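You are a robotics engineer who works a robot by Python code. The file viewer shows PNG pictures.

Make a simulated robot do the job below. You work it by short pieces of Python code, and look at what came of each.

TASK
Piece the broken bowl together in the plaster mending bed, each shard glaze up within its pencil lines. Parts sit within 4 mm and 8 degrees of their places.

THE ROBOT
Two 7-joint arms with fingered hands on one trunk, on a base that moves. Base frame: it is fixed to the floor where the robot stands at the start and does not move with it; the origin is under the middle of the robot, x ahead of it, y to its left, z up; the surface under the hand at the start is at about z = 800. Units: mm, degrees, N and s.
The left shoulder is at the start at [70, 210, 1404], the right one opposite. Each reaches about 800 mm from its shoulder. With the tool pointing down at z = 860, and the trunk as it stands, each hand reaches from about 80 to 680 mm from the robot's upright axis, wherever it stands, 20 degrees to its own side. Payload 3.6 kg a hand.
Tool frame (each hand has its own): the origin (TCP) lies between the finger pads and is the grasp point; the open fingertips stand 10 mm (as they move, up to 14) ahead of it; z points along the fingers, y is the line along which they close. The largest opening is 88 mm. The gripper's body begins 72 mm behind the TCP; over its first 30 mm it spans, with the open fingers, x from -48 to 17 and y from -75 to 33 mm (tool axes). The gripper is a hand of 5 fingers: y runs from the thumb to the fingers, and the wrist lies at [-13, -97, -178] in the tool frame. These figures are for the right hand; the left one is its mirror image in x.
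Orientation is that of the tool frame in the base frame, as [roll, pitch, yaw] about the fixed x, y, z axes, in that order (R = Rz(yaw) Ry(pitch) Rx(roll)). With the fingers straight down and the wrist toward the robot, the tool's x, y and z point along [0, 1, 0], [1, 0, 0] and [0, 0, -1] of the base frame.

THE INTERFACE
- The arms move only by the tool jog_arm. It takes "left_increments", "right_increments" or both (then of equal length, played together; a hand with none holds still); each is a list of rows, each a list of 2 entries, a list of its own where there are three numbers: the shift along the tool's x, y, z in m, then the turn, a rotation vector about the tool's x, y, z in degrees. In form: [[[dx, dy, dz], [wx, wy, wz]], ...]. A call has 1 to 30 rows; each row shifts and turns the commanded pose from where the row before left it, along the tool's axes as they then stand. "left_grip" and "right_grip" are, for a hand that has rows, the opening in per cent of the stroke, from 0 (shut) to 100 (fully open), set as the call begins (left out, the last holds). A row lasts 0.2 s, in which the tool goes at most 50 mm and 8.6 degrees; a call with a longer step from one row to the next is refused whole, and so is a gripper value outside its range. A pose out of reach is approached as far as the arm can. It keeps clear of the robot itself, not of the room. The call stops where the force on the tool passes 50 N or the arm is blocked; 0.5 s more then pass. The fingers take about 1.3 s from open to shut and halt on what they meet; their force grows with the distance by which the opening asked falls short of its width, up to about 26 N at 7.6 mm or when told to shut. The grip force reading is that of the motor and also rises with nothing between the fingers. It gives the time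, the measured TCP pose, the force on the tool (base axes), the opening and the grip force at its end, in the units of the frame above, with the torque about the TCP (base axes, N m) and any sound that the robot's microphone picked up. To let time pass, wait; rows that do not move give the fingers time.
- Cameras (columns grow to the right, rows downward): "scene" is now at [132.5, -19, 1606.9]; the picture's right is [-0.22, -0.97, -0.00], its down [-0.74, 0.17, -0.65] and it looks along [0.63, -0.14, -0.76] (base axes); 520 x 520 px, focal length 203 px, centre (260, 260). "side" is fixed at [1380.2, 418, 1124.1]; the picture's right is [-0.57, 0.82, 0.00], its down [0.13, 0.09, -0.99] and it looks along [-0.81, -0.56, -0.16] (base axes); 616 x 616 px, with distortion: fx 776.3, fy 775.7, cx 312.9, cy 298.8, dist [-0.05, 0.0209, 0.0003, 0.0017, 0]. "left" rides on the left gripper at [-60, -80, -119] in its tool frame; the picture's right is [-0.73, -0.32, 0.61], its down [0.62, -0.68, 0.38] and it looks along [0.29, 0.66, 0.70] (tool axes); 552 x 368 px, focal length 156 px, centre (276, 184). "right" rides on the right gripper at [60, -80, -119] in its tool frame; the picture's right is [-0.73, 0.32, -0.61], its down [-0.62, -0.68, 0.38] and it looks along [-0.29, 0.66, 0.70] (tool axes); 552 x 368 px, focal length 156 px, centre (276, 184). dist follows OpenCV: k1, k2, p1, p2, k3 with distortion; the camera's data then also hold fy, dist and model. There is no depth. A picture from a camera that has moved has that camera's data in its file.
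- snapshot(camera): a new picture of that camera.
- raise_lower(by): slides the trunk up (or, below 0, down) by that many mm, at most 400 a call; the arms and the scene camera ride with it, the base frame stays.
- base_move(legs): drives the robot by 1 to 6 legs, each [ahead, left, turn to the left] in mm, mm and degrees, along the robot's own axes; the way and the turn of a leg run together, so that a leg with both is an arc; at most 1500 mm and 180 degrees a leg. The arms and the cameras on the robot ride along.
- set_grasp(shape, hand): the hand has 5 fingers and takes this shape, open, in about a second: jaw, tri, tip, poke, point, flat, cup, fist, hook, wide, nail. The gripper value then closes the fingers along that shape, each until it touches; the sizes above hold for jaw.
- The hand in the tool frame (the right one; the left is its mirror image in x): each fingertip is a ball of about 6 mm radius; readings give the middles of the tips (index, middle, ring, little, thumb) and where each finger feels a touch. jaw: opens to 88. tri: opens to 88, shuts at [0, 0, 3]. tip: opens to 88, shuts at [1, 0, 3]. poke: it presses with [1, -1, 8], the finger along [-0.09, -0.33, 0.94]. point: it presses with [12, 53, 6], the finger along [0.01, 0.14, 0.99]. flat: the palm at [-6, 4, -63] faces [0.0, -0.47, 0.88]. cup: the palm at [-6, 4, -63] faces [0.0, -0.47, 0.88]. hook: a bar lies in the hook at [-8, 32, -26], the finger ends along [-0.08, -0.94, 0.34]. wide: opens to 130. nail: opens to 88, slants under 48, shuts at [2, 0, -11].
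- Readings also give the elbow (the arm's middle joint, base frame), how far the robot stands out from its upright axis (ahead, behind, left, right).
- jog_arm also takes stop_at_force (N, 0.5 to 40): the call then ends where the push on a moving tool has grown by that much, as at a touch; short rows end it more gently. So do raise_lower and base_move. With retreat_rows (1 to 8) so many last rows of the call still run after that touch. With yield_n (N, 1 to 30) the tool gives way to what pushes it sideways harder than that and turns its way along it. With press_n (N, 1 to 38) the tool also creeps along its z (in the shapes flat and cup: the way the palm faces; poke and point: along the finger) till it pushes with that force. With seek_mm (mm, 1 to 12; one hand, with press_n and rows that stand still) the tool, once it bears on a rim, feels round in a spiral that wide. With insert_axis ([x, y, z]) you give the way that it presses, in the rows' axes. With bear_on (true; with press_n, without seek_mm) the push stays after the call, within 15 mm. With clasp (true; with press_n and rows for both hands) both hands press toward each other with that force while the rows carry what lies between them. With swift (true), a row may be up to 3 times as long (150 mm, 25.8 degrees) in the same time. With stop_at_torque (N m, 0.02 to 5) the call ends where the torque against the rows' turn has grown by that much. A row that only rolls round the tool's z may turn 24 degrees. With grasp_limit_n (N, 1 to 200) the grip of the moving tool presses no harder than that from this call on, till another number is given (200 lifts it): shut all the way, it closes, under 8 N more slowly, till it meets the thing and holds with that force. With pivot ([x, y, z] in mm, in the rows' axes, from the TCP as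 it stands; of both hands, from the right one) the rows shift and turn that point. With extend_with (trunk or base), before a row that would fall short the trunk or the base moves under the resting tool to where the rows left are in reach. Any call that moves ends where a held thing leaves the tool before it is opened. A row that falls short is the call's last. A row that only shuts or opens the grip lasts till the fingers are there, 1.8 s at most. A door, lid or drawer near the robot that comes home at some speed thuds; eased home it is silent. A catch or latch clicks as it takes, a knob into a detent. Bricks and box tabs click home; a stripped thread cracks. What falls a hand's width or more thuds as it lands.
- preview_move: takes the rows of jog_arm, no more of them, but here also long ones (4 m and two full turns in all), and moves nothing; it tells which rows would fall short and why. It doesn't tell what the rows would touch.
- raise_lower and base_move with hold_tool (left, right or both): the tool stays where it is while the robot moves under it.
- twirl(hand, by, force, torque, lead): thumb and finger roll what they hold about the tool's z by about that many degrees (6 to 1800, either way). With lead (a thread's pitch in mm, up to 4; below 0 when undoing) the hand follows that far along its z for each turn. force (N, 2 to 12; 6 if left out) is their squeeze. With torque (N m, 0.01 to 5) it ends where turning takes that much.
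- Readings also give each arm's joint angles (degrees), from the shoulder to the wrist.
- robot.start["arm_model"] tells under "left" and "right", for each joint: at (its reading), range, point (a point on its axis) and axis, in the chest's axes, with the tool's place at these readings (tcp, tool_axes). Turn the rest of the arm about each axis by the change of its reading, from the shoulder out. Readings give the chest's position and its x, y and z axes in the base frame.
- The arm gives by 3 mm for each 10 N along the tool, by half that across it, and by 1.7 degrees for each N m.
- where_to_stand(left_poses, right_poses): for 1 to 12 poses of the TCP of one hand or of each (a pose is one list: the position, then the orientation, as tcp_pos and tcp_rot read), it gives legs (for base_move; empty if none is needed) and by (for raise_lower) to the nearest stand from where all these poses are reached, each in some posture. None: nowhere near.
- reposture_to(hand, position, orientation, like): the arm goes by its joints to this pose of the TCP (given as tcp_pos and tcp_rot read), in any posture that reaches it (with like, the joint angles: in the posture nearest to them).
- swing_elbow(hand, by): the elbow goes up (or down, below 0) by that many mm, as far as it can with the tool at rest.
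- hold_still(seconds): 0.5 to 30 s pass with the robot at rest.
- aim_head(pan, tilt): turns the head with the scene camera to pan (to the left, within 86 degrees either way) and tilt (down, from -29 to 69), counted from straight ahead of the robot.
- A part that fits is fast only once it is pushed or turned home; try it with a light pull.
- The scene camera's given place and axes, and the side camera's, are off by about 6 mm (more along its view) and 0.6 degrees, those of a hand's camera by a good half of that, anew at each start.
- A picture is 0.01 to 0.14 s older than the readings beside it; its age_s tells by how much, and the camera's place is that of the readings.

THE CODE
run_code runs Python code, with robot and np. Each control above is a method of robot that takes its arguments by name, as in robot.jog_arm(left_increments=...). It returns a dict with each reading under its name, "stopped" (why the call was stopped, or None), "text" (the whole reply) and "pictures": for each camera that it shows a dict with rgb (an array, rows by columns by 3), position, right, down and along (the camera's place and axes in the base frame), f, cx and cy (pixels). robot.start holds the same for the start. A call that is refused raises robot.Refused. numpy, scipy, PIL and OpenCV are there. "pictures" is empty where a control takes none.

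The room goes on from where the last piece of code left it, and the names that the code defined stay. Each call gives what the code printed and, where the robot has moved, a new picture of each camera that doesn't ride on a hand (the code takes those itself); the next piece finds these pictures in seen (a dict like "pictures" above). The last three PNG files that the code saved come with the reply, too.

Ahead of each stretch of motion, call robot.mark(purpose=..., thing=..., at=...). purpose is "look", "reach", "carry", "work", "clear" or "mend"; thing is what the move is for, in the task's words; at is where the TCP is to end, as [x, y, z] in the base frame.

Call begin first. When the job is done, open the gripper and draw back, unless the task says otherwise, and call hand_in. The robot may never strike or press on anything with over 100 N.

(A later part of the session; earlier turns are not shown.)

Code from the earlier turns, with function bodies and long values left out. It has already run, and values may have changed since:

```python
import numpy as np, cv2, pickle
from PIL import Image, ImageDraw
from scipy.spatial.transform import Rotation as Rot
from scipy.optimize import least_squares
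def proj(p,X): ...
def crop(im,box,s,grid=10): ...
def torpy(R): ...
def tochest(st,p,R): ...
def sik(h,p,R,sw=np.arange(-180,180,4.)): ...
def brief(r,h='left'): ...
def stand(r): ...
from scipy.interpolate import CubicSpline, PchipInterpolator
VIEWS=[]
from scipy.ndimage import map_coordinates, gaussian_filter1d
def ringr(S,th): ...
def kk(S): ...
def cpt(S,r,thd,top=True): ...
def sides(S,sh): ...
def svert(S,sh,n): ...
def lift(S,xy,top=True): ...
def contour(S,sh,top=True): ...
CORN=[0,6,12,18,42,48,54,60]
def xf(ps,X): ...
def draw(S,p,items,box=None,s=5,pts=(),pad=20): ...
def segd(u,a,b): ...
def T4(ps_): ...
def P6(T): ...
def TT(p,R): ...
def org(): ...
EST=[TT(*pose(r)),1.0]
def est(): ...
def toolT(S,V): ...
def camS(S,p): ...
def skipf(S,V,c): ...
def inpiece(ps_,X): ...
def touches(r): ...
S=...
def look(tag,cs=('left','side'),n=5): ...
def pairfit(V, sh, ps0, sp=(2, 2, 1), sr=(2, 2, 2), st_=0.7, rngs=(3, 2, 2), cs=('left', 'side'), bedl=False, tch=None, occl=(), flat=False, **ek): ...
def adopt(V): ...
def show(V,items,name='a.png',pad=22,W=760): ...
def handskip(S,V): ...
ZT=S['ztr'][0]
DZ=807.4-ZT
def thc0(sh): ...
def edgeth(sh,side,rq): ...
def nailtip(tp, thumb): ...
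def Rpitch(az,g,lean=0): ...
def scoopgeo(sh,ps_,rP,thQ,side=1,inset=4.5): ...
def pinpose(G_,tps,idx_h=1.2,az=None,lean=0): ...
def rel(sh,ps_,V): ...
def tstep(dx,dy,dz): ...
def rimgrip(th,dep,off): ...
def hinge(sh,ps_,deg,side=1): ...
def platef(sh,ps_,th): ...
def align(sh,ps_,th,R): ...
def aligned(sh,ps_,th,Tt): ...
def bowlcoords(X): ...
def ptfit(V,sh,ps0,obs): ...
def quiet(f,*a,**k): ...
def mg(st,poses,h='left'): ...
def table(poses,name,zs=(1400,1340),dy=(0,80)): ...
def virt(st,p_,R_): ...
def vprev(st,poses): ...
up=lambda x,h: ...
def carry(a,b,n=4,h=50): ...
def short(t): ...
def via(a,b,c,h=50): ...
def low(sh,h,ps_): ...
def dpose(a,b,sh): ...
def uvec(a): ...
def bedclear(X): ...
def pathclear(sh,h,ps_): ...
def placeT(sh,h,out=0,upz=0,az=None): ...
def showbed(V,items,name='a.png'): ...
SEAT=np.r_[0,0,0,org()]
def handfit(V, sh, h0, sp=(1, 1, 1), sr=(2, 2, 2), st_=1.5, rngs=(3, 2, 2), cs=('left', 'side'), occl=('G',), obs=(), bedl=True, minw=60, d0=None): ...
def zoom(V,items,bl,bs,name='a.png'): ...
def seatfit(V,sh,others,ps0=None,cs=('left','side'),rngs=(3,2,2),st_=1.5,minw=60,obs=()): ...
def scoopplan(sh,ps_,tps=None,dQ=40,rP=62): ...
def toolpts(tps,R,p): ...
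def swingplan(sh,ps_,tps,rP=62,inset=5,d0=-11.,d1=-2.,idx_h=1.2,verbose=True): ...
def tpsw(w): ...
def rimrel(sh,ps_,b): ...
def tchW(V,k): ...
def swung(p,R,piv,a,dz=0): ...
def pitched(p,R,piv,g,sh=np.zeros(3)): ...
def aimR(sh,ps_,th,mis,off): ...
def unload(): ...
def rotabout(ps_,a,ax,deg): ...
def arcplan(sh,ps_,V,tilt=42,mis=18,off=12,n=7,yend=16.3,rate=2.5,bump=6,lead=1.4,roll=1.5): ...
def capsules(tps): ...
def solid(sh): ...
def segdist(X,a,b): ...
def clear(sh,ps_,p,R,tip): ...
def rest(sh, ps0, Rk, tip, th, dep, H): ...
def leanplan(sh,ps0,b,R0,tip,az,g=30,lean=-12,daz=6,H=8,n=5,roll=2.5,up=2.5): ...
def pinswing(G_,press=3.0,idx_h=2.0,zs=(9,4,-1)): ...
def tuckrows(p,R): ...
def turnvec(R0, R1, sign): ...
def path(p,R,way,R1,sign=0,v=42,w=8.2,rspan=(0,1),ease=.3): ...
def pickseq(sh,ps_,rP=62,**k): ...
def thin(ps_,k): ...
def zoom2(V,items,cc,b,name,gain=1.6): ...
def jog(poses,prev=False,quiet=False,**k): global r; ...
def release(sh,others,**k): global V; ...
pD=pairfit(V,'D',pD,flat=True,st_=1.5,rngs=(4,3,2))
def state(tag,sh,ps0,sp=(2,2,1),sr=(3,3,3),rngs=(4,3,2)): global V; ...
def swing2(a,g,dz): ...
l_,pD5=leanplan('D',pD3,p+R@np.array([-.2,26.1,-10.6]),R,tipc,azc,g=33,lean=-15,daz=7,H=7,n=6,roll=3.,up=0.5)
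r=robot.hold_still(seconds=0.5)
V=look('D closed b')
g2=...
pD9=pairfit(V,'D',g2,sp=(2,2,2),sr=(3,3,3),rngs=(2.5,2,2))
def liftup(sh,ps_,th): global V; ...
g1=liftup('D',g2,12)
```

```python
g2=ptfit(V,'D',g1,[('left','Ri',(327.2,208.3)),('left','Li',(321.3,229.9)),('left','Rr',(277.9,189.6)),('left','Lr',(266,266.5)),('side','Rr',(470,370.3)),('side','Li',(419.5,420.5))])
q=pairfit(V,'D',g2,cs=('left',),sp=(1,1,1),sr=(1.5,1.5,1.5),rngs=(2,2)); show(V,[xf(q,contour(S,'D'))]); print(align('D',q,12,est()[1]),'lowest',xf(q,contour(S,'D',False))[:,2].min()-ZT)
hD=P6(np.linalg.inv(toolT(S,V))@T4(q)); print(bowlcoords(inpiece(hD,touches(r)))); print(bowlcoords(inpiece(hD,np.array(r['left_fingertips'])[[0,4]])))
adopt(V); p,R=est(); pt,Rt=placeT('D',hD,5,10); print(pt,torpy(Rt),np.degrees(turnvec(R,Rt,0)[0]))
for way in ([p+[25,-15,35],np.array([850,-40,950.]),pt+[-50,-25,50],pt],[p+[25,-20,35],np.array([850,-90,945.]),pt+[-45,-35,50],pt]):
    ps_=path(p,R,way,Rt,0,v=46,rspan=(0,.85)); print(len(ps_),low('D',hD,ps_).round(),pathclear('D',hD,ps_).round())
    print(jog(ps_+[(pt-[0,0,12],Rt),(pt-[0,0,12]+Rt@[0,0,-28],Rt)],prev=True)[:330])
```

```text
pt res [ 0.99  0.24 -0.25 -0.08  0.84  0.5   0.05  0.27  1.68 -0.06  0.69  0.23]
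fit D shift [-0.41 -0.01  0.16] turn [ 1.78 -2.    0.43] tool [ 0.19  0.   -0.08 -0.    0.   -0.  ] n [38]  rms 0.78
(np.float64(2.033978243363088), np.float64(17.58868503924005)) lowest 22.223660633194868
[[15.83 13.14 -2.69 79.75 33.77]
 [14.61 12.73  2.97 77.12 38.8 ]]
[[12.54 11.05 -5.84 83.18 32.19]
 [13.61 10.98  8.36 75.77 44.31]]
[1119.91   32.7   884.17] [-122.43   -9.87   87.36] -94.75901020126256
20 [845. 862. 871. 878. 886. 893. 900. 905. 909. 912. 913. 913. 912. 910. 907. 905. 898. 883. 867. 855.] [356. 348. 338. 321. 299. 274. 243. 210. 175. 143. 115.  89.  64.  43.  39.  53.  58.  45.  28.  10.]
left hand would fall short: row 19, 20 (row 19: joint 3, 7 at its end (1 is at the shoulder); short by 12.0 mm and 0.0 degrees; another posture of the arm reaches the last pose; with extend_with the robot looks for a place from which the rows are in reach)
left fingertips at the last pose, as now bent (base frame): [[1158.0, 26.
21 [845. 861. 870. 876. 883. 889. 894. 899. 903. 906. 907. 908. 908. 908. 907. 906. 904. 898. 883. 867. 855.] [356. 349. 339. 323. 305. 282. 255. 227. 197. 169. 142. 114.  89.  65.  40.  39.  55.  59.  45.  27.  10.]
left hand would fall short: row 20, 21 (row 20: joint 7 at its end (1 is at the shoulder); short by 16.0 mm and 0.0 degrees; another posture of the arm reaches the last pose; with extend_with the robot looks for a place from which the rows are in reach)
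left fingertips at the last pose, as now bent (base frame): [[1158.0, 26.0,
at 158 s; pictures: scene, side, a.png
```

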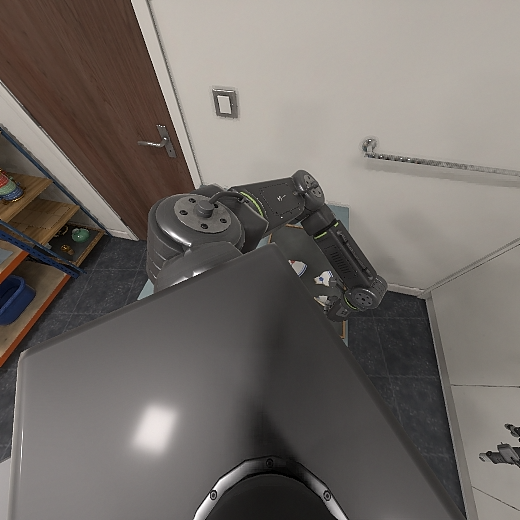

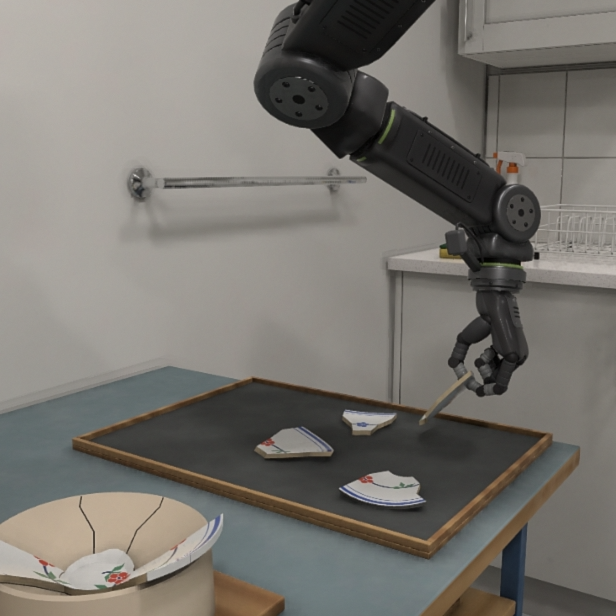

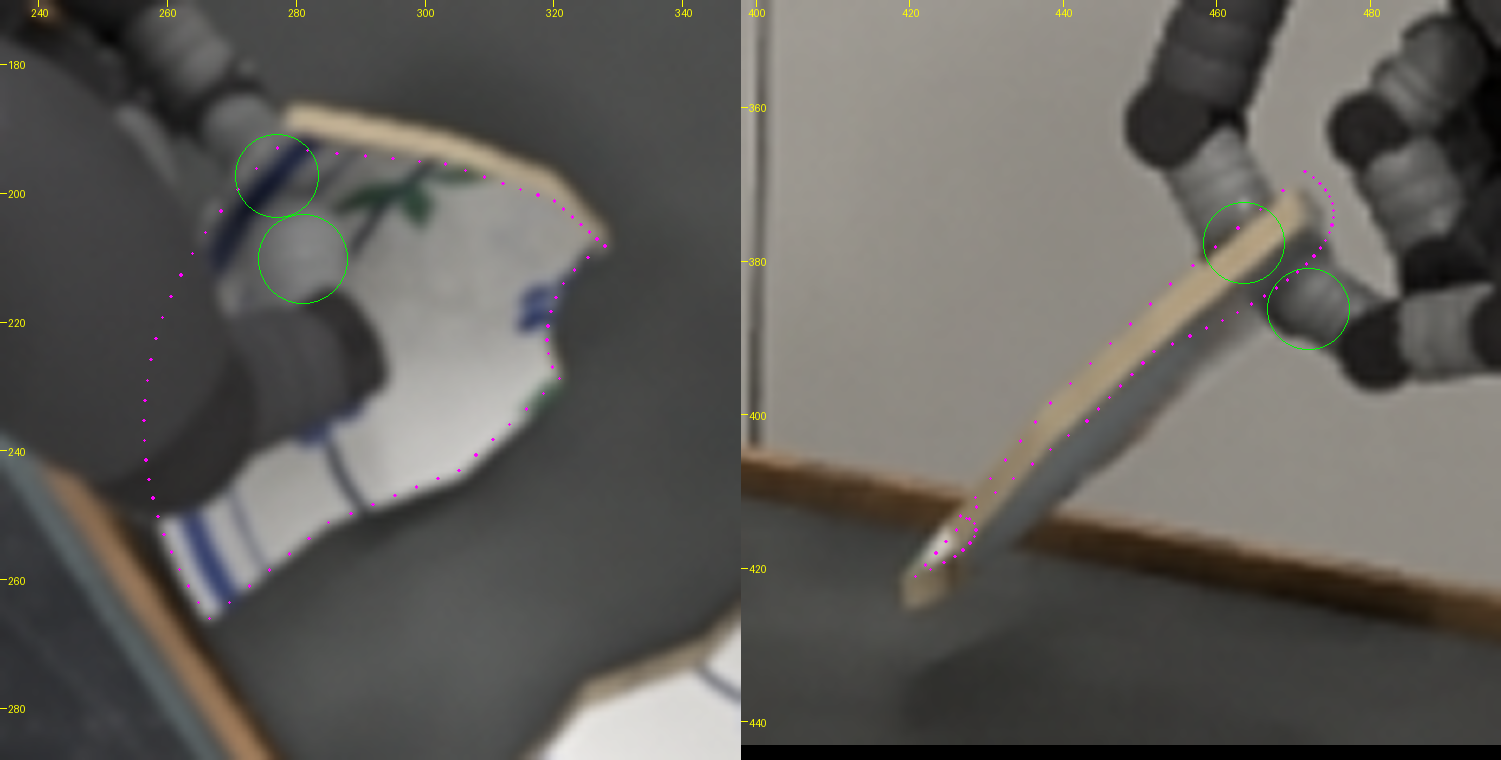

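```python
S.pop(V['id'],None); EST[0]=V['T'].copy(); hD=P6(np.linalg.inv(V['T'])@T4(g2)); print(bowlcoords(inpiece(hD,touches(r)))); print(bowlcoords(inpiece(hD,np.array(r['left_fingertips'])[[0,4]])))
p,R=est(); pt,Rt=placeT('D',hD,5,10)
def path2(p,R,way,R1,sign=0,v=46,w=8.2,spin=(0,1),tilt=(0,1)):
    A=R1@R.T; tw,_=turnvec(R,R1,sign); sw=(Rot.from_euler('z',-tw)*Rot.from_matrix(A)).as_rotvec(); Pts=np.array([p]+list(way),float); sl=np.r_[0,np.cumsum(np.linalg.norm(np.diff(Pts,axis=0),axis=1)+1e-6)]; sp=PchipInterpolator(sl/sl[-1],Pts)
    sm=lambda u,s:(lambda t:.8*t+.2*(3*t*t-2*t**3))(np.clip((u-s[0])/(s[1]-s[0]),0,1))
    for n in range(2,80):
        u=np.arange(n+1)/n; t=.45*u+.55*(3*u*u-2*u**3); X=sp(t)
        Rs=[(Rot.from_euler('z',tw*a)*Rot.from_rotvec(sw*b)).as_matrix()@R for a,b in zip(sm(u,spin),sm(u,tilt))]
        if np.linalg.norm(np.diff(X,axis=0),axis=1).max()<=v and max(Rot.from_matrix(b@a.T).magnitude() for a,b in zip(Rs,Rs[1:]))<=np.radians(w): break
    return list(zip(X[1:],Rs[1:]))
for ym in (60,0):
  for spin,tilt in (((.35,1),(0,.5)),((.2,.95),(0,.4)),((0,.9),(0,.3)),((.35,1),(.3,1))):
    ps_=path2(p,R,[p+[25,0,35],np.array([850,ym,950.]),pt+[-45,10,55],pt],Rt,0,spin=spin,tilt=tilt)
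    s=ps_ if len(ps_)<=28 else thin(ps_,2)
    print(ym,spin,tilt,len(ps_),short(jog(s+[(pt-[0,0,12],Rt),(pt-[0,0,12]+Rt@[0,0,-28],Rt)],prev=True)))
q_,m_=sik('left',*tochest(stand(r),pt,Rt),np.arange(0,150,15.)); print(np.c_[q_,m_][m_>0][:,[0,1,2,3,4,5,6,7,11]])
```

```text
[[16.44 11.98 -1.49 80.1  35.4 ]
 [15.38 11.66  4.24 77.36 40.44]]
[[13.12  9.72 -4.43 83.56 34.09]
 [14.55 10.01  9.71 75.89 45.96]]
60 (0.35, 1) (0, 0.5) 20 ok
60 (0.2, 0.95) (0, 0.4) 18 ok
60 (0, 0.9) (0, 0.3) 19 ok
60 (0.35, 1) (0.3, 1) 21 ok
0 (0.35, 1) (0, 0.5) 20 ok
0 (0.2, 0.95) (0, 0.4) 18 ok
0 (0, 0.9) (0, 0.3) 19 ok
0 (0.35, 1) (0.3, 1) 21 ok
[[ -58.57   26.58   52.58   72.9    82.62  -77.08   67.15   90.      3.92]
 [ -58.57   26.58   52.58   72.9   -97.38   77.08 -112.85   90.      3.92]
 [ 107.09  140.94 -144.17   72.9   107.3   -59.08   65.47  120.      2.83]
 [ 107.09  140.94 -144.17   72.9   -72.7    59.08 -114.53  120.      2.83]]
at 158 s; pictures: scene, side
```

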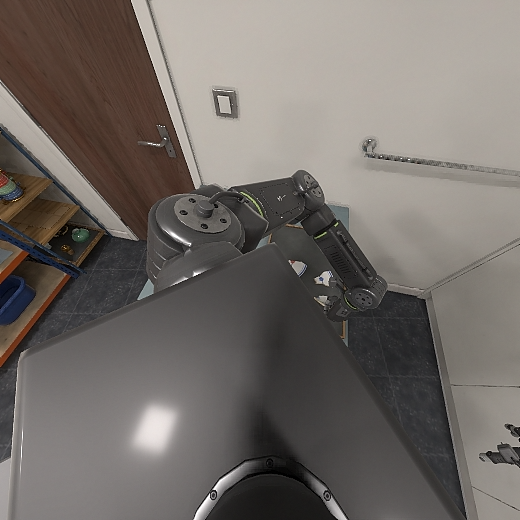

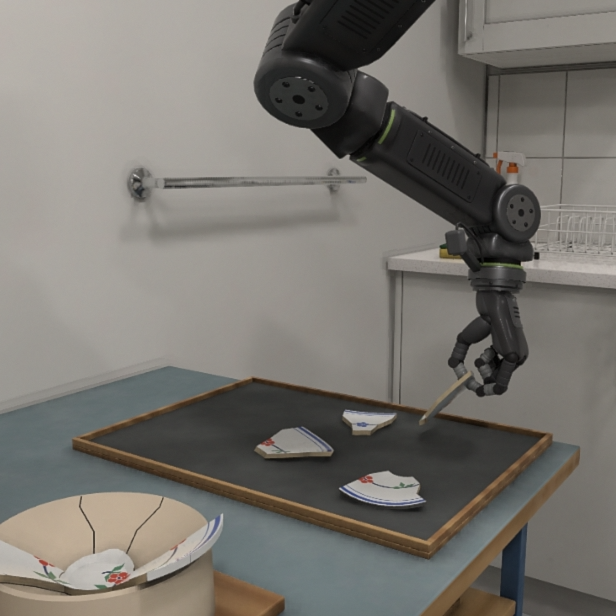

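```python
from scipy.spatial import cKDTree
def cloud(sh,step=1.2):
    if sh=='G': return np.vstack([cpt(S,np.minimum(q,ringr(S,np.arange(0,360,2.))-.4),np.arange(0,360,2.)) for q in np.arange(20,40,step)])
    rl,tl,rr,tr=sides(S,sh); P_=[]
    for q in np.r_[np.arange(max(rl[0],rr[0]),89,step),S['m'][0]]:
        a,b=np.interp(q,rr,tr),np.interp(q,rl,tl); t=np.linspace(a,b,int(np.radians(b-a)*q/step)+2); P_+=[cpt(S,np.full(len(t),q),t),cpt(S,np.full(len(t),q),t,False)]
    return np.vstack(P_)
HANDP=np.array([[-3,7,-11.],[-2,21,-14],[-2,35,-33],[8,38,-26.3],[7,4,-26],[22,34,-32],[21,0,-33],[35,25,-38],[33,-3,-38],[-2,-7,-12],[-2,-22,-16]])
def bowlclear(sh,h,ps_,others):
    tr=cKDTree(np.vstack([xf(S['b'+k],cloud(k)) for k in others])); X=cloud(sh,2.)
    return np.array([[tr.query(xf(P6(TT(*x)@T4(h)),X))[0].min(),tr.query(x[0]+HANDP@x[1].T)[0].min()-6.5] for x in ps_]).T.round()
def dense(C): return np.vstack([C[i]+(C[(i+1)%len(C)]-C[i])*np.arange(8)[:,None]/8 for i in range(len(C))])
def latgap(sh,ps_,k):
    A=dense(xf(ps_,contour(S,sh)))[:,:2]; pg=xf(S['b'+k],contour(S,k))[:,:2].astype(np.float32)
    return -max(cv2.pointPolygonTest(pg,(float(a[0]),float(a[1])),True) for a in A)
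for out in (0,1,2,3,5):
    print(out,[(az,[round(latgap('D',np.r_[0,0,0,org()+uvec(az)*out],k),1) for k in 'FCG']) for az in (25,33,41)])
ps_=path2(p,R,[p+[25,0,35],np.array([850,40,952.]),pt+[-40,8,58],pt],Rt,0,spin=(.2,.92),tilt=(0,.4))
print(low('D',hD,ps_).round()); bc=bowlclear('D',hD,ps_,'GFC'); print(bc)
t=jog(ps_+[(pt-[0,0,12],Rt),(pt-[0,0,12]+Rt@[0,0,-28],Rt)],prev=True); print(t[:100])
```

```text
0 [(25, [1.3, 0.2, 0.6]), (33, [1.3, 0.2, 0.6]), (41, [1.3, 0.2, 0.6])]
1 [(25, [1.9, 1.0, 1.4]), (33, [2.0, 0.9, 1.4]), (41, [2.1, 0.8, 1.3])]
2 [(25, [1.9, 1.8, 2.1]), (33, [2.2, 1.6, 2.3]), (41, [2.5, 1.4, 2.1])]
3 [(25, [2.0, 2.3, 2.8]), (33, [2.4, 1.9, 3.1]), (41, [2.8, 1.5, 2.9])]
5 [(25, [2.2, 3.2, 4.2]), (33, [2.9, 2.5, 4.7]), (41, [3.6, 1.9, 4.5])]
[849. 867. 878. 888. 898. 907. 914. 919. 921. 921. 921. 920. 919. 917. 915. 912. 895. 873. 855.]
[[374. 362. 344. 321. 295. 264. 228. 190. 154. 121.  93.  77.  64.  55.  51.  51.  38.  19.   4.]
 [400. 388. 369. 345. 313. 272. 228. 182. 138.  97.  62.  43.  47.  47.  51.  52.  35.  18.  13.]]
every row is in reach
left fingertips at the last pose, as now bent (base frame): [[1158.0, 28.0, 88
at 158 s; pictures: scene, side
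```

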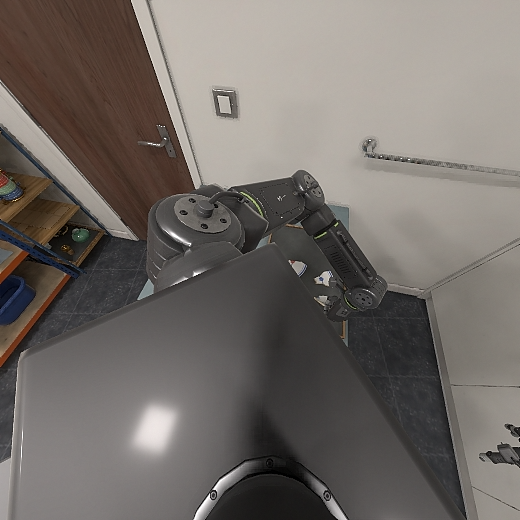

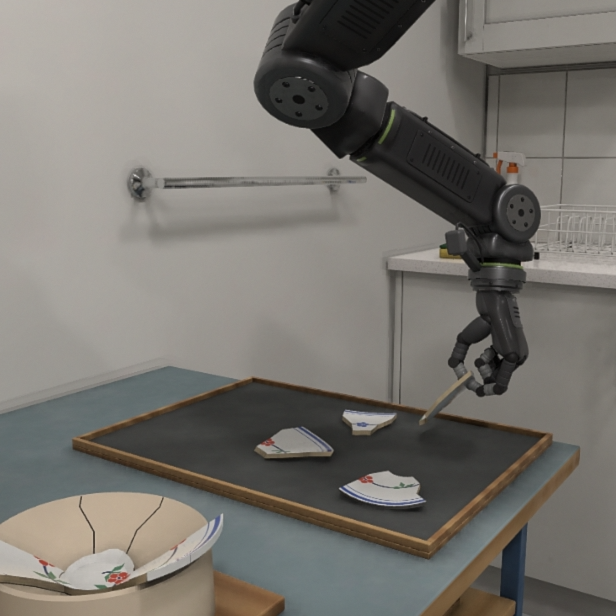

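```python
pt,Rt=placeT('D',hD,5,17)
ps_=path2(p,R,[p+[25,0,35],np.array([850,40,952.]),pt+[-40,8,52],pt],Rt,0,spin=(.2,.92),tilt=(0,.4))
t=jog(ps_+[(pt-[0,0,19],Rt),(pt-[0,0,19]+Rt@[0,0,-28],Rt)],prev=True); assert t.startswith('every'),t
robot.mark(purpose='carry',thing='shard of the bowl to the mending bed',at=pt.round().tolist())
jog(ps_,left_grip=0,grasp_limit_n=13)
V=look('D hoverbed'); q,h=handfit(V,'D',hD,rngs=(4,3,2),occl=('G','F','C'),st_=2.,sr=(4,4,4),cs=('left',))
showbed(V,[xf(q,contour(S,'D'))]+[xf(S['b'+k],contour(S,k)) for k in 'GFC'],'b.png')
zoom2(V,[xf(q,contour(S,'D')),xf(q,contour(S,'D',False))],'left',(245,175,355,280),'a.png',1.4)
```

```text
t 162.5 stop None pos [1121.8, 34.0, 893.0] rot [-124.5, -8.4, 88.6] F [0.7, -0.3, -0.9] T [-0.03, -0.03, -0.02] w 2.2 ff 12.7
  q [101.2, 137.4, -146.7, 74.6, -64.9, 54.8, -115.7] tips [-3.0, 7.9, -11.2] [-3.9, -4.5, -12.0] base [760.8, 435.6, -138.6] chest [758.4, 433.8, 1359.0] {'left_touch': [[-3.1, 5.4, -11.1], None, None, None, [-2.8, -1.2, -11.7]]}
  err [1.76 0.5  0.49] [ 0.4  -0.17  0.38] rows 19 meanF None
fit D inhand [-0.24  0.45 -0.24] [-1.13 -3.42 -3.05] tool [-3.07  1.36  0.24 -0.01 -0.   -0.02] n [9] 17 [33, 40, 20] rms 0.60
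  to seat: radial 3.2 tang 0.6 over-surface 17.7 turn [ 0.92 -1.97  4.7 ]
at 163 s; pictures: scene, side, b.png, a.png
```

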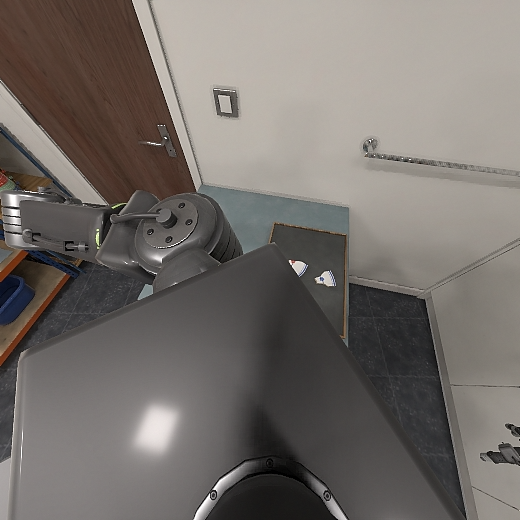

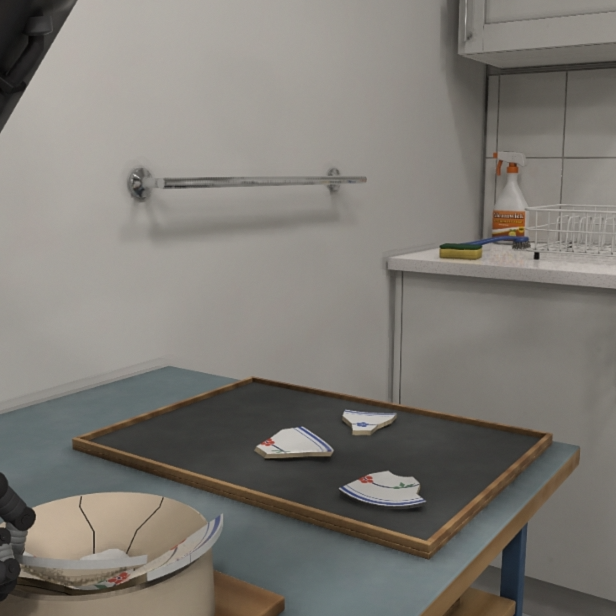

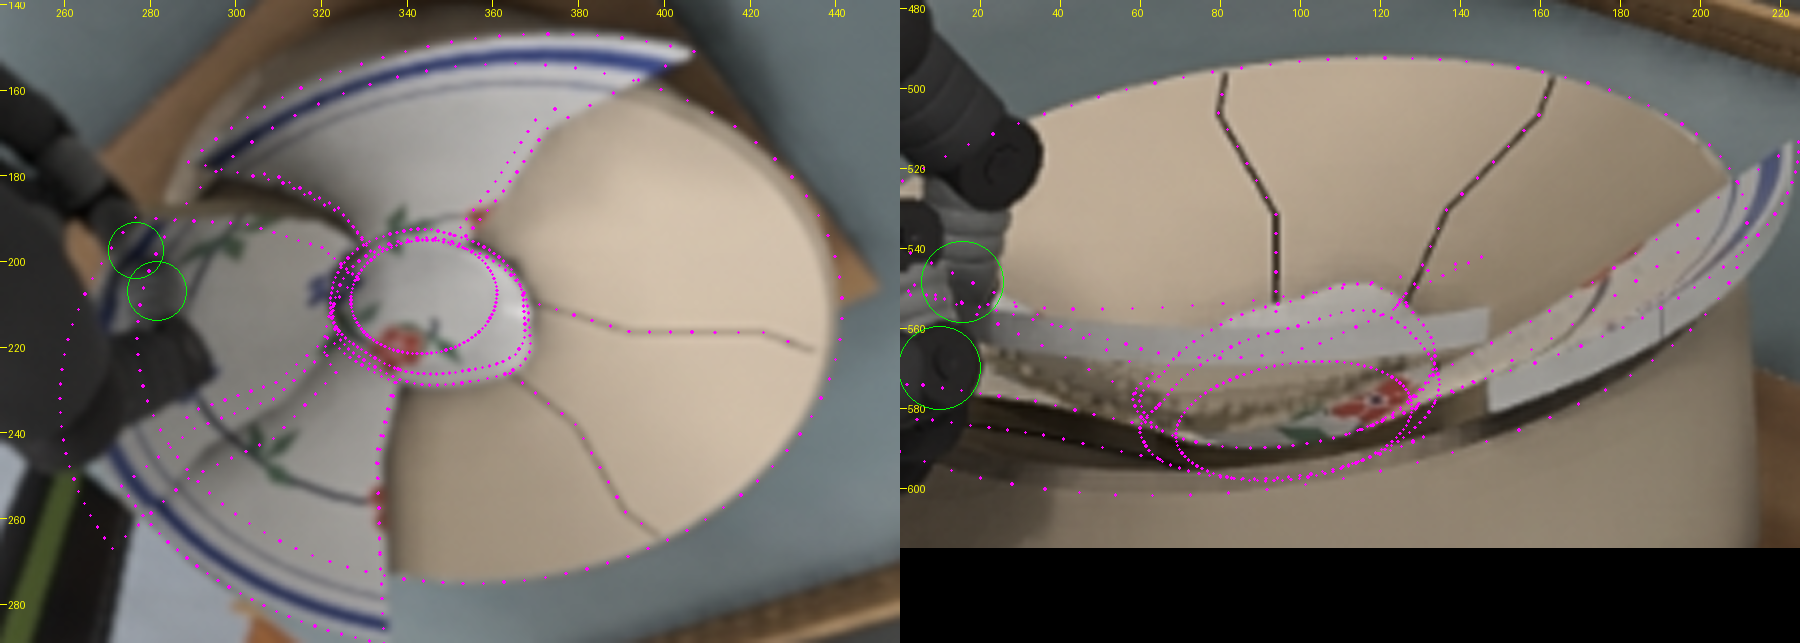

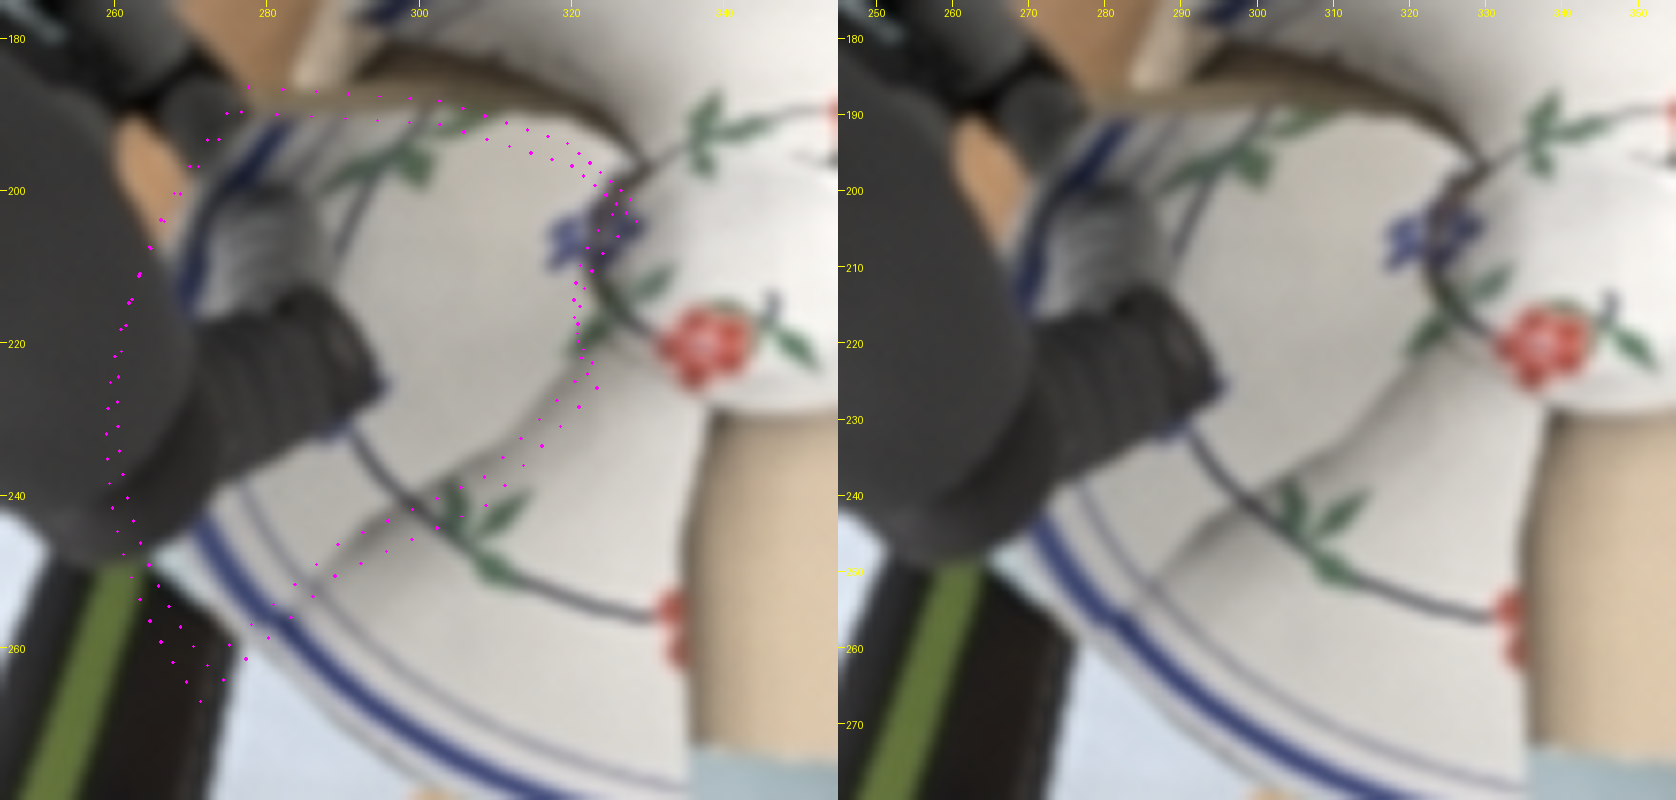

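```python
from scipy.ndimage import gaussian_filter, binary_erosion
GX,GY=np.meshgrid(np.arange(-90,90,.8),np.arange(-90,90,.8))
def shardgrid(sh,inset=1.6):
    pg=contour(S,sh)[:,:2].astype(np.float32); x0,y0=pg.min(0)-4; x1,y1=pg.max(0)+4; gx,gy=np.meshgrid(np.arange(x0,x1,.8),np.arange(y0,y1,.8))
    m=np.array([cv2.pointPolygonTest(pg,(float(a),float(b)),True)>inset for a,b in zip(gx.ravel(),gy.ravel())]).reshape(gx.shape)
    return lift(S,np.c_[gx.ravel(),gy.ravel()]),m
def samp(im,U): return np.stack([map_coordinates(im[...,c],[U[:,1]-.5,U[:,0]-.5],order=1,mode='nearest') for c in range(3)],-1)
def hp(A,m,sg=6):
    w=gaussian_filter(m.astype(float),sg)+1e-6; return np.stack([A[...,c]-gaussian_filter(A[...,c]*m,sg)/w for c in range(3)],-1)
TEX={}
def maketex(sh,V_,ps_,cc='left'):
    X,m=shardgrid(sh); U=proj(camS(S,V_[cc]),xf(ps_,X)); A=np.log(samp(V_[cc]['rgb'],U)+8).reshape(m.shape+(3,)); sk=skipf(S,V_,cc)
    ok=m&~np.array([sk(0,u) for u in U]).reshape(m.shape); TEX[sh]=(X,ok,A); return Image.fromarray(np.clip(np.exp(A)*ok[...,None]*1.3,0,255).astype(np.uint8)).resize((m.shape[1]*6,m.shape[0]*6))
HANDPOLY=np.array([(150,100),(258,170),(266,196),(272,196),(284,196),(291,204),(291,212),(299,223),(298,231),(274,244),(264,253),(150,300)],np.float32)
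def curved(q_,X,uv):
    U=proj(q_,X); return min(segd(np.array(uv,float),a,b)[0] for a,b in zip(U,U[1:]))
def texfit(V,sh,h0,obs=(),crv=(),sp=(1.5,1.5,1.5),sr=(6,6,6),blurs=(2.5,1.5,.7,0),wt=.35,tch=True):
    # seat in the hand from the painted pattern (left camera), with this view's tool pose held
    X,ok,A=TEX[sh]; T=toolT(S,V); cl=camS(S,V['left']); cs_=camS(S,V['side']); H0=T4(h0); c=np.array([-2,1,-11.]); d=np.zeros(6); tc=touches(V['r']) if tch else None
    def mk(d): R=Rot.from_rotvec(np.radians(d[3:6])).as_matrix(); H=TT(c+d[:3]-R@c,R)@H0; return P6(T@H),P6(H)
    for bl in blurs:
        q,_=mk(d); U=proj(cl,xf(q,X)); m=ok&np.array([cv2.pointPolygonTest(HANDPOLY,(float(a),float(b)),True)<-bl for a,b in U]).reshape(ok.shape)
        im=np.log(gaussian_filter(V['left']['rgb'],(bl,bl,0))+8); Tm=hp(np.stack([gaussian_filter(A[...,k]*ok,bl*1.1+.6)/(gaussian_filter(ok*1.,bl*1.1+.6)+1e-6) for k in range(3)],-1),m)
        def fn(d):
            q,h=mk(d); B=hp(samp(im,proj(cl,xf(q,X))).reshape(A.shape),m); o=[((B-Tm)[m]/.05*wt).ravel()[::2],d/np.r_[sp,sr]]
            for cc,n,uv in obs: o.append((proj(cl if cc=='left' else cs_,xf(q,svert(S,sh,n)[None]))[0]-np.array(uv))/.15)
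            for top,uv in crv: o.append([curved(cs_,xf(q,contour(S,sh,top)[18:43]),uv)/.2])
            if tc is not None: o.append((bowlcoords(inpiece(h,tc))[:,2]-[0,4.85])/.4)
            return np.concatenate(o)
        s_=least_squares(fn,d,loss='soft_l1',diff_step=None,x_scale=np.r_[[1]*3,[1]*3],max_nfev=25); d=s_.x
    q,h=mk(d); e,w=dpose(q,SEAT,sh); u=uvec(thc0(sh))
    print('texfit inhand',d,'rms %.2f'%np.sqrt(np.mean(s_.fun**2)),'obs',[np.round(proj(cl if cc=='left' else cs_,xf(q,svert(S,sh,n)[None]))[0]-np.array(uv),1) for cc,n,uv in obs],'touch',None if tc is None else bowlcoords(inpiece(h,tc))[:,:3].round(1).tolist())
    print('  to seat: radial %.1f tang %.1f over-surface %.1f'%(e@u,e@np.cross([0,0,1],u),e[2]-kk(S)*(e@u)),'turn',w)
    return q,h
Vh=[v for v in VIEWS if v['tag']=='D hover'][0]; maketex('D',Vh,pD).save('c.png')
zoom2(V,[xf(q,contour(S,'D'))],'side',(0,520,170,616),'b.png',1.5)
p_=dict(V['side']); crop(p_['rgb']*1.5,(0,530,170,616),10).save('b.png')
```

```text
at 163 s; pictures: c.png, b.png
```

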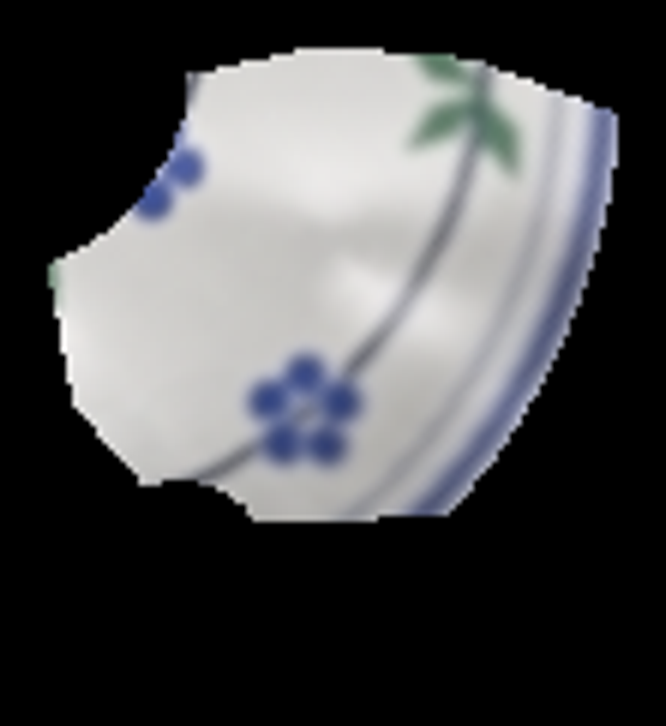

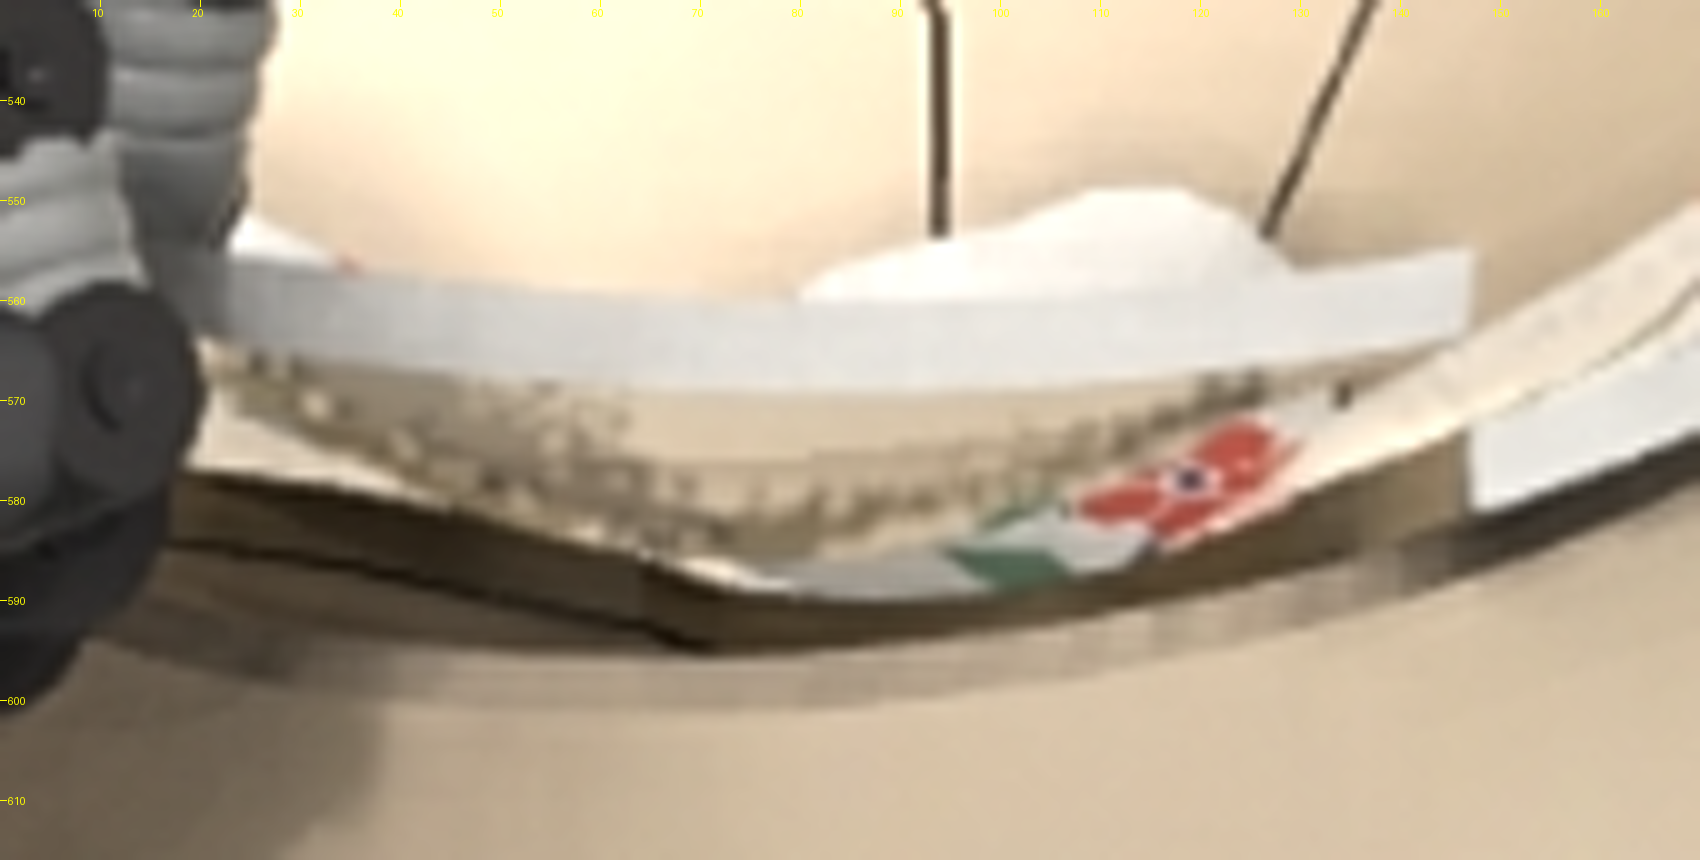

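```python
ob=[('side','Lr',(147.3,554.5)),('side','Lrb',(146.8,563.3))]; cr=[(True,(40,557.6)),(True,(60,559.5)),(True,(78,560.1)),(True,(132,556.8)),(False,(40,567)),(False,(80,569.1)),(False,(110,567.9))]
g2=ptfit(V,'D',q,ob+[('left','Ri',(329,196.8)),('left','Li',(325,219.5)),('left','Rr',(277.5,189.5)),('left','Lr',(279,258.5))])
q,h=texfit(V,'D',P6(np.linalg.inv(toolT(S,V))@T4(g2)),ob,cr,blurs=(1.5,.7,0)); print(dpose(h,hD,'D'))
zoom2(V,[xf(q,contour(S,'D')),xf(q,contour(S,'D',False))],'left',(245,175,355,280),'a.png',1.4)
p_=dict(V['side']); p_['rgb']=p_['rgb']*1.5; draw(S,p_,[xf(q,contour(S,'D')),xf(q,contour(S,'D',False))],(0,530,170,616),9).save('b.png')
print(bowlcoords(inpiece(h,np.array(r['left_fingertips'])[[0,4]])))
```

```text
pt res [ 0.26 -0.03  0.22  0.16  0.63  0.25  0.64 -1.77  0.06 -0.35 -1.31  1.22]
texfit inhand [ 0.01 -0.01 -0.   -0.    0.01  0.  ] rms 0.83 obs [array([ 0.3, -0. ]), array([0.2, 0.2])] touch [[13.5, 7.7, 1.3], [13.8, 6.8, 7.9]]
  to seat: radial 1.4 tang -1.5 over-surface 12.1 turn [-1.89 -5.92  7.74]
(array([-5.75,  5.53,  4.17]), array([-4.68, -7.91, -2.85]))
[[13.42  7.64 -1.2  83.64 37.93]
 [13.07  6.86 11.22 77.77 48.91]]
at 163 s; pictures: a.png, b.png
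```

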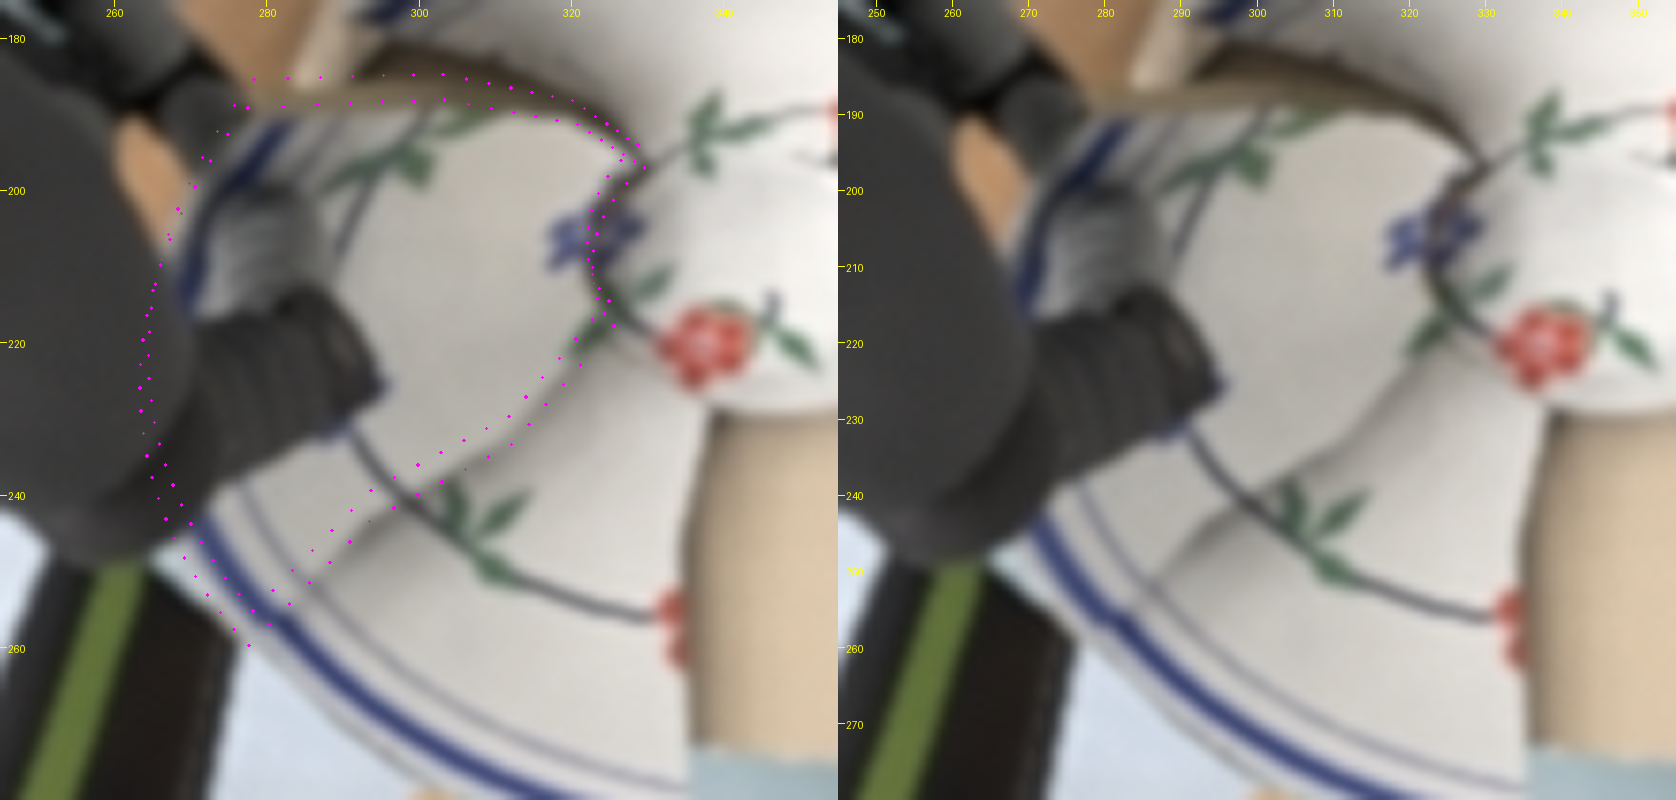

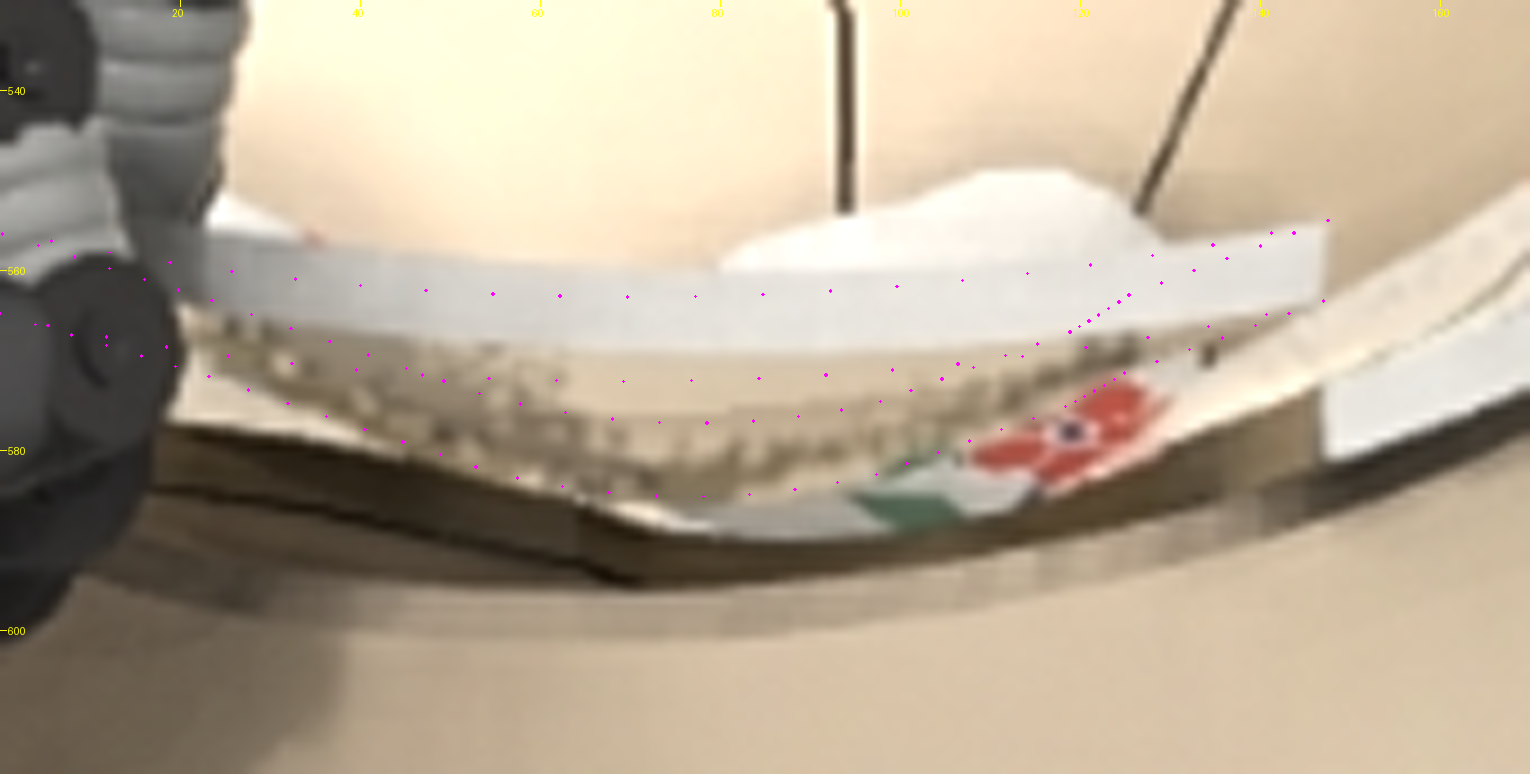

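```python
def numjac(fn,st=.05):
    def J(d):
        return np.array([(fn(d+st*e)-fn(d-st*e))/(2*st) for e in np.eye(len(d))]).T
    return J
def texfit(V,sh,h0,obs=(),crv=(),sp=(1.5,1.5,1.5),sr=(6,6,6),blurs=(2.5,1.5,.7,0),wt=.35,tch=True):
    X,ok,A=TEX[sh]; T=toolT(S,V); cl=camS(S,V['left']); cs_=camS(S,V['side']); H0=T4(h0); c=np.array([-2,1,-11.]); d=np.zeros(6); tc=touches(V['r']) if tch else None
    RIM={top:contour(S,sh,top)[18:43] for top in (True,False)}; VS={n:svert(S,sh,n)[None] for _,n,_ in obs}
    def mk(d): R=Rot.from_rotvec(np.radians(d[3:6])).as_matrix(); H=TT(c+d[:3]-R@c,R)@H0; return P6(T@H),P6(H)
    for bl in blurs:
        q,_=mk(d); U=proj(cl,xf(q,X)); m=ok&np.array([cv2.pointPolygonTest(HANDPOLY,(float(a),float(b)),True)<-bl for a,b in U]).reshape(ok.shape)
        im=np.log(gaussian_filter(V['left']['rgb'].astype(float),(bl,bl,0))+8); Tm=hp(np.stack([gaussian_filter(A[...,k].astype(float)*ok,bl*1.1+.6)/(gaussian_filter(ok*1.,bl*1.1+.6)+1e-6) for k in range(3)],-1),m)
        def fn(d):
            q,h=mk(d); B=hp(samp(im,proj(cl,xf(q,X))).reshape(A.shape),m); o=[((B-Tm)[m]/.05*wt).ravel()[::2],d/np.r_[sp,sr]]
            for cc,n,uv in obs: o+=[(proj(cl if cc=='left' else cs_,xf(q,VS[n]))[0]-np.array(uv))/.5]*6
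            for top,uv in crv:
                U=proj(cs_,xf(q,RIM[top])); i=np.clip(np.linalg.norm(U-uv,axis=1).argmin(),1,len(U)-2); t=U[i+1]-U[i-1]; t/=np.linalg.norm(t); o+=[[(U[i]-uv)@[t[1],-t[0]]/.5]]*3
            if tc is not None: o.append((bowlcoords(inpiece(h,tc))[:,2]-[0,4.85])/.5)
            return np.concatenate(o)
        s_=least_squares(fn,d,jac=numjac(fn),loss='soft_l1',max_nfev=15); d=s_.x
    q,h=mk(d); e,w=dpose(q,SEAT,sh); u=uvec(thc0(sh))
    print('texfit inhand',d,'rms %.2f'%np.sqrt(np.mean(s_.fun**2)),'obs',[np.round(proj(cl if cc=='left' else cs_,xf(q,VS[n]))[0]-np.array(uv),1) for cc,n,uv in obs],'touch',None if tc is None else bowlcoords(inpiece(h,tc))[:,:3].round(1).tolist())
    print('  to seat: radial %.1f tang %.1f over-surface %.1f'%(e@u,e@np.cross([0,0,1],u),e[2]-kk(S)*(e@u)),'turn',w)
    return q,h
h0=P6(np.linalg.inv(toolT(S,V))@T4(g2))
q_,h_=texfit(V,'D',h0,blurs=(1.5,.7,0))
q,h=texfit(V,'D',h0,ob,cr,blurs=(1.5,.7,0)); print(dpose(h,hD,'D'))
zoom2(V,[xf(q,contour(S,'D')),xf(q,contour(S,'D',False))],'left',(245,175,355,280),'a.png',1.4)
p_=dict(V['side']); p_['rgb']=p_['rgb']*1.5; draw(S,p_,[xf(q,contour(S,'D')),xf(q,contour(S,'D',False))],(0,530,170,616),9).save('b.png')
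print(bowlcoords(inpiece(h,np.array(r['left_fingertips'])[[0,4]])))
```

```text
texfit inhand [ 0.4  -1.83 -0.81 -2.61  0.13  0.09] rms 0.36 obs [] touch [[13.5, 8.9, -0.4], [13.7, 7.7, 6.1]]
  to seat: radial 2.0 tang -1.5 over-surface 12.4 turn [-2.15 -8.45  7.18]
texfit inhand [ 0.24 -2.2  -1.2  -2.67  0.16 -0.25] rms 0.36 obs [array([ 0.2, -0.2]), array([-0.1,  0.2])] touch [[13.7, 9.2, -0.8], [13.9, 8.0, 5.7]]
  to seat: radial 2.0 tang -1.7 over-surface 12.9 turn [-1.86 -8.57  7.32]
(array([-5.42,  4.91,  2.96]), array([-7.36, -7.82, -2.91]))
[[13.64  9.3  -3.3  83.33 35.27]
 [13.16  7.97  9.07 77.96 46.49]]
at 163 s; pictures: a.png, b.png
```

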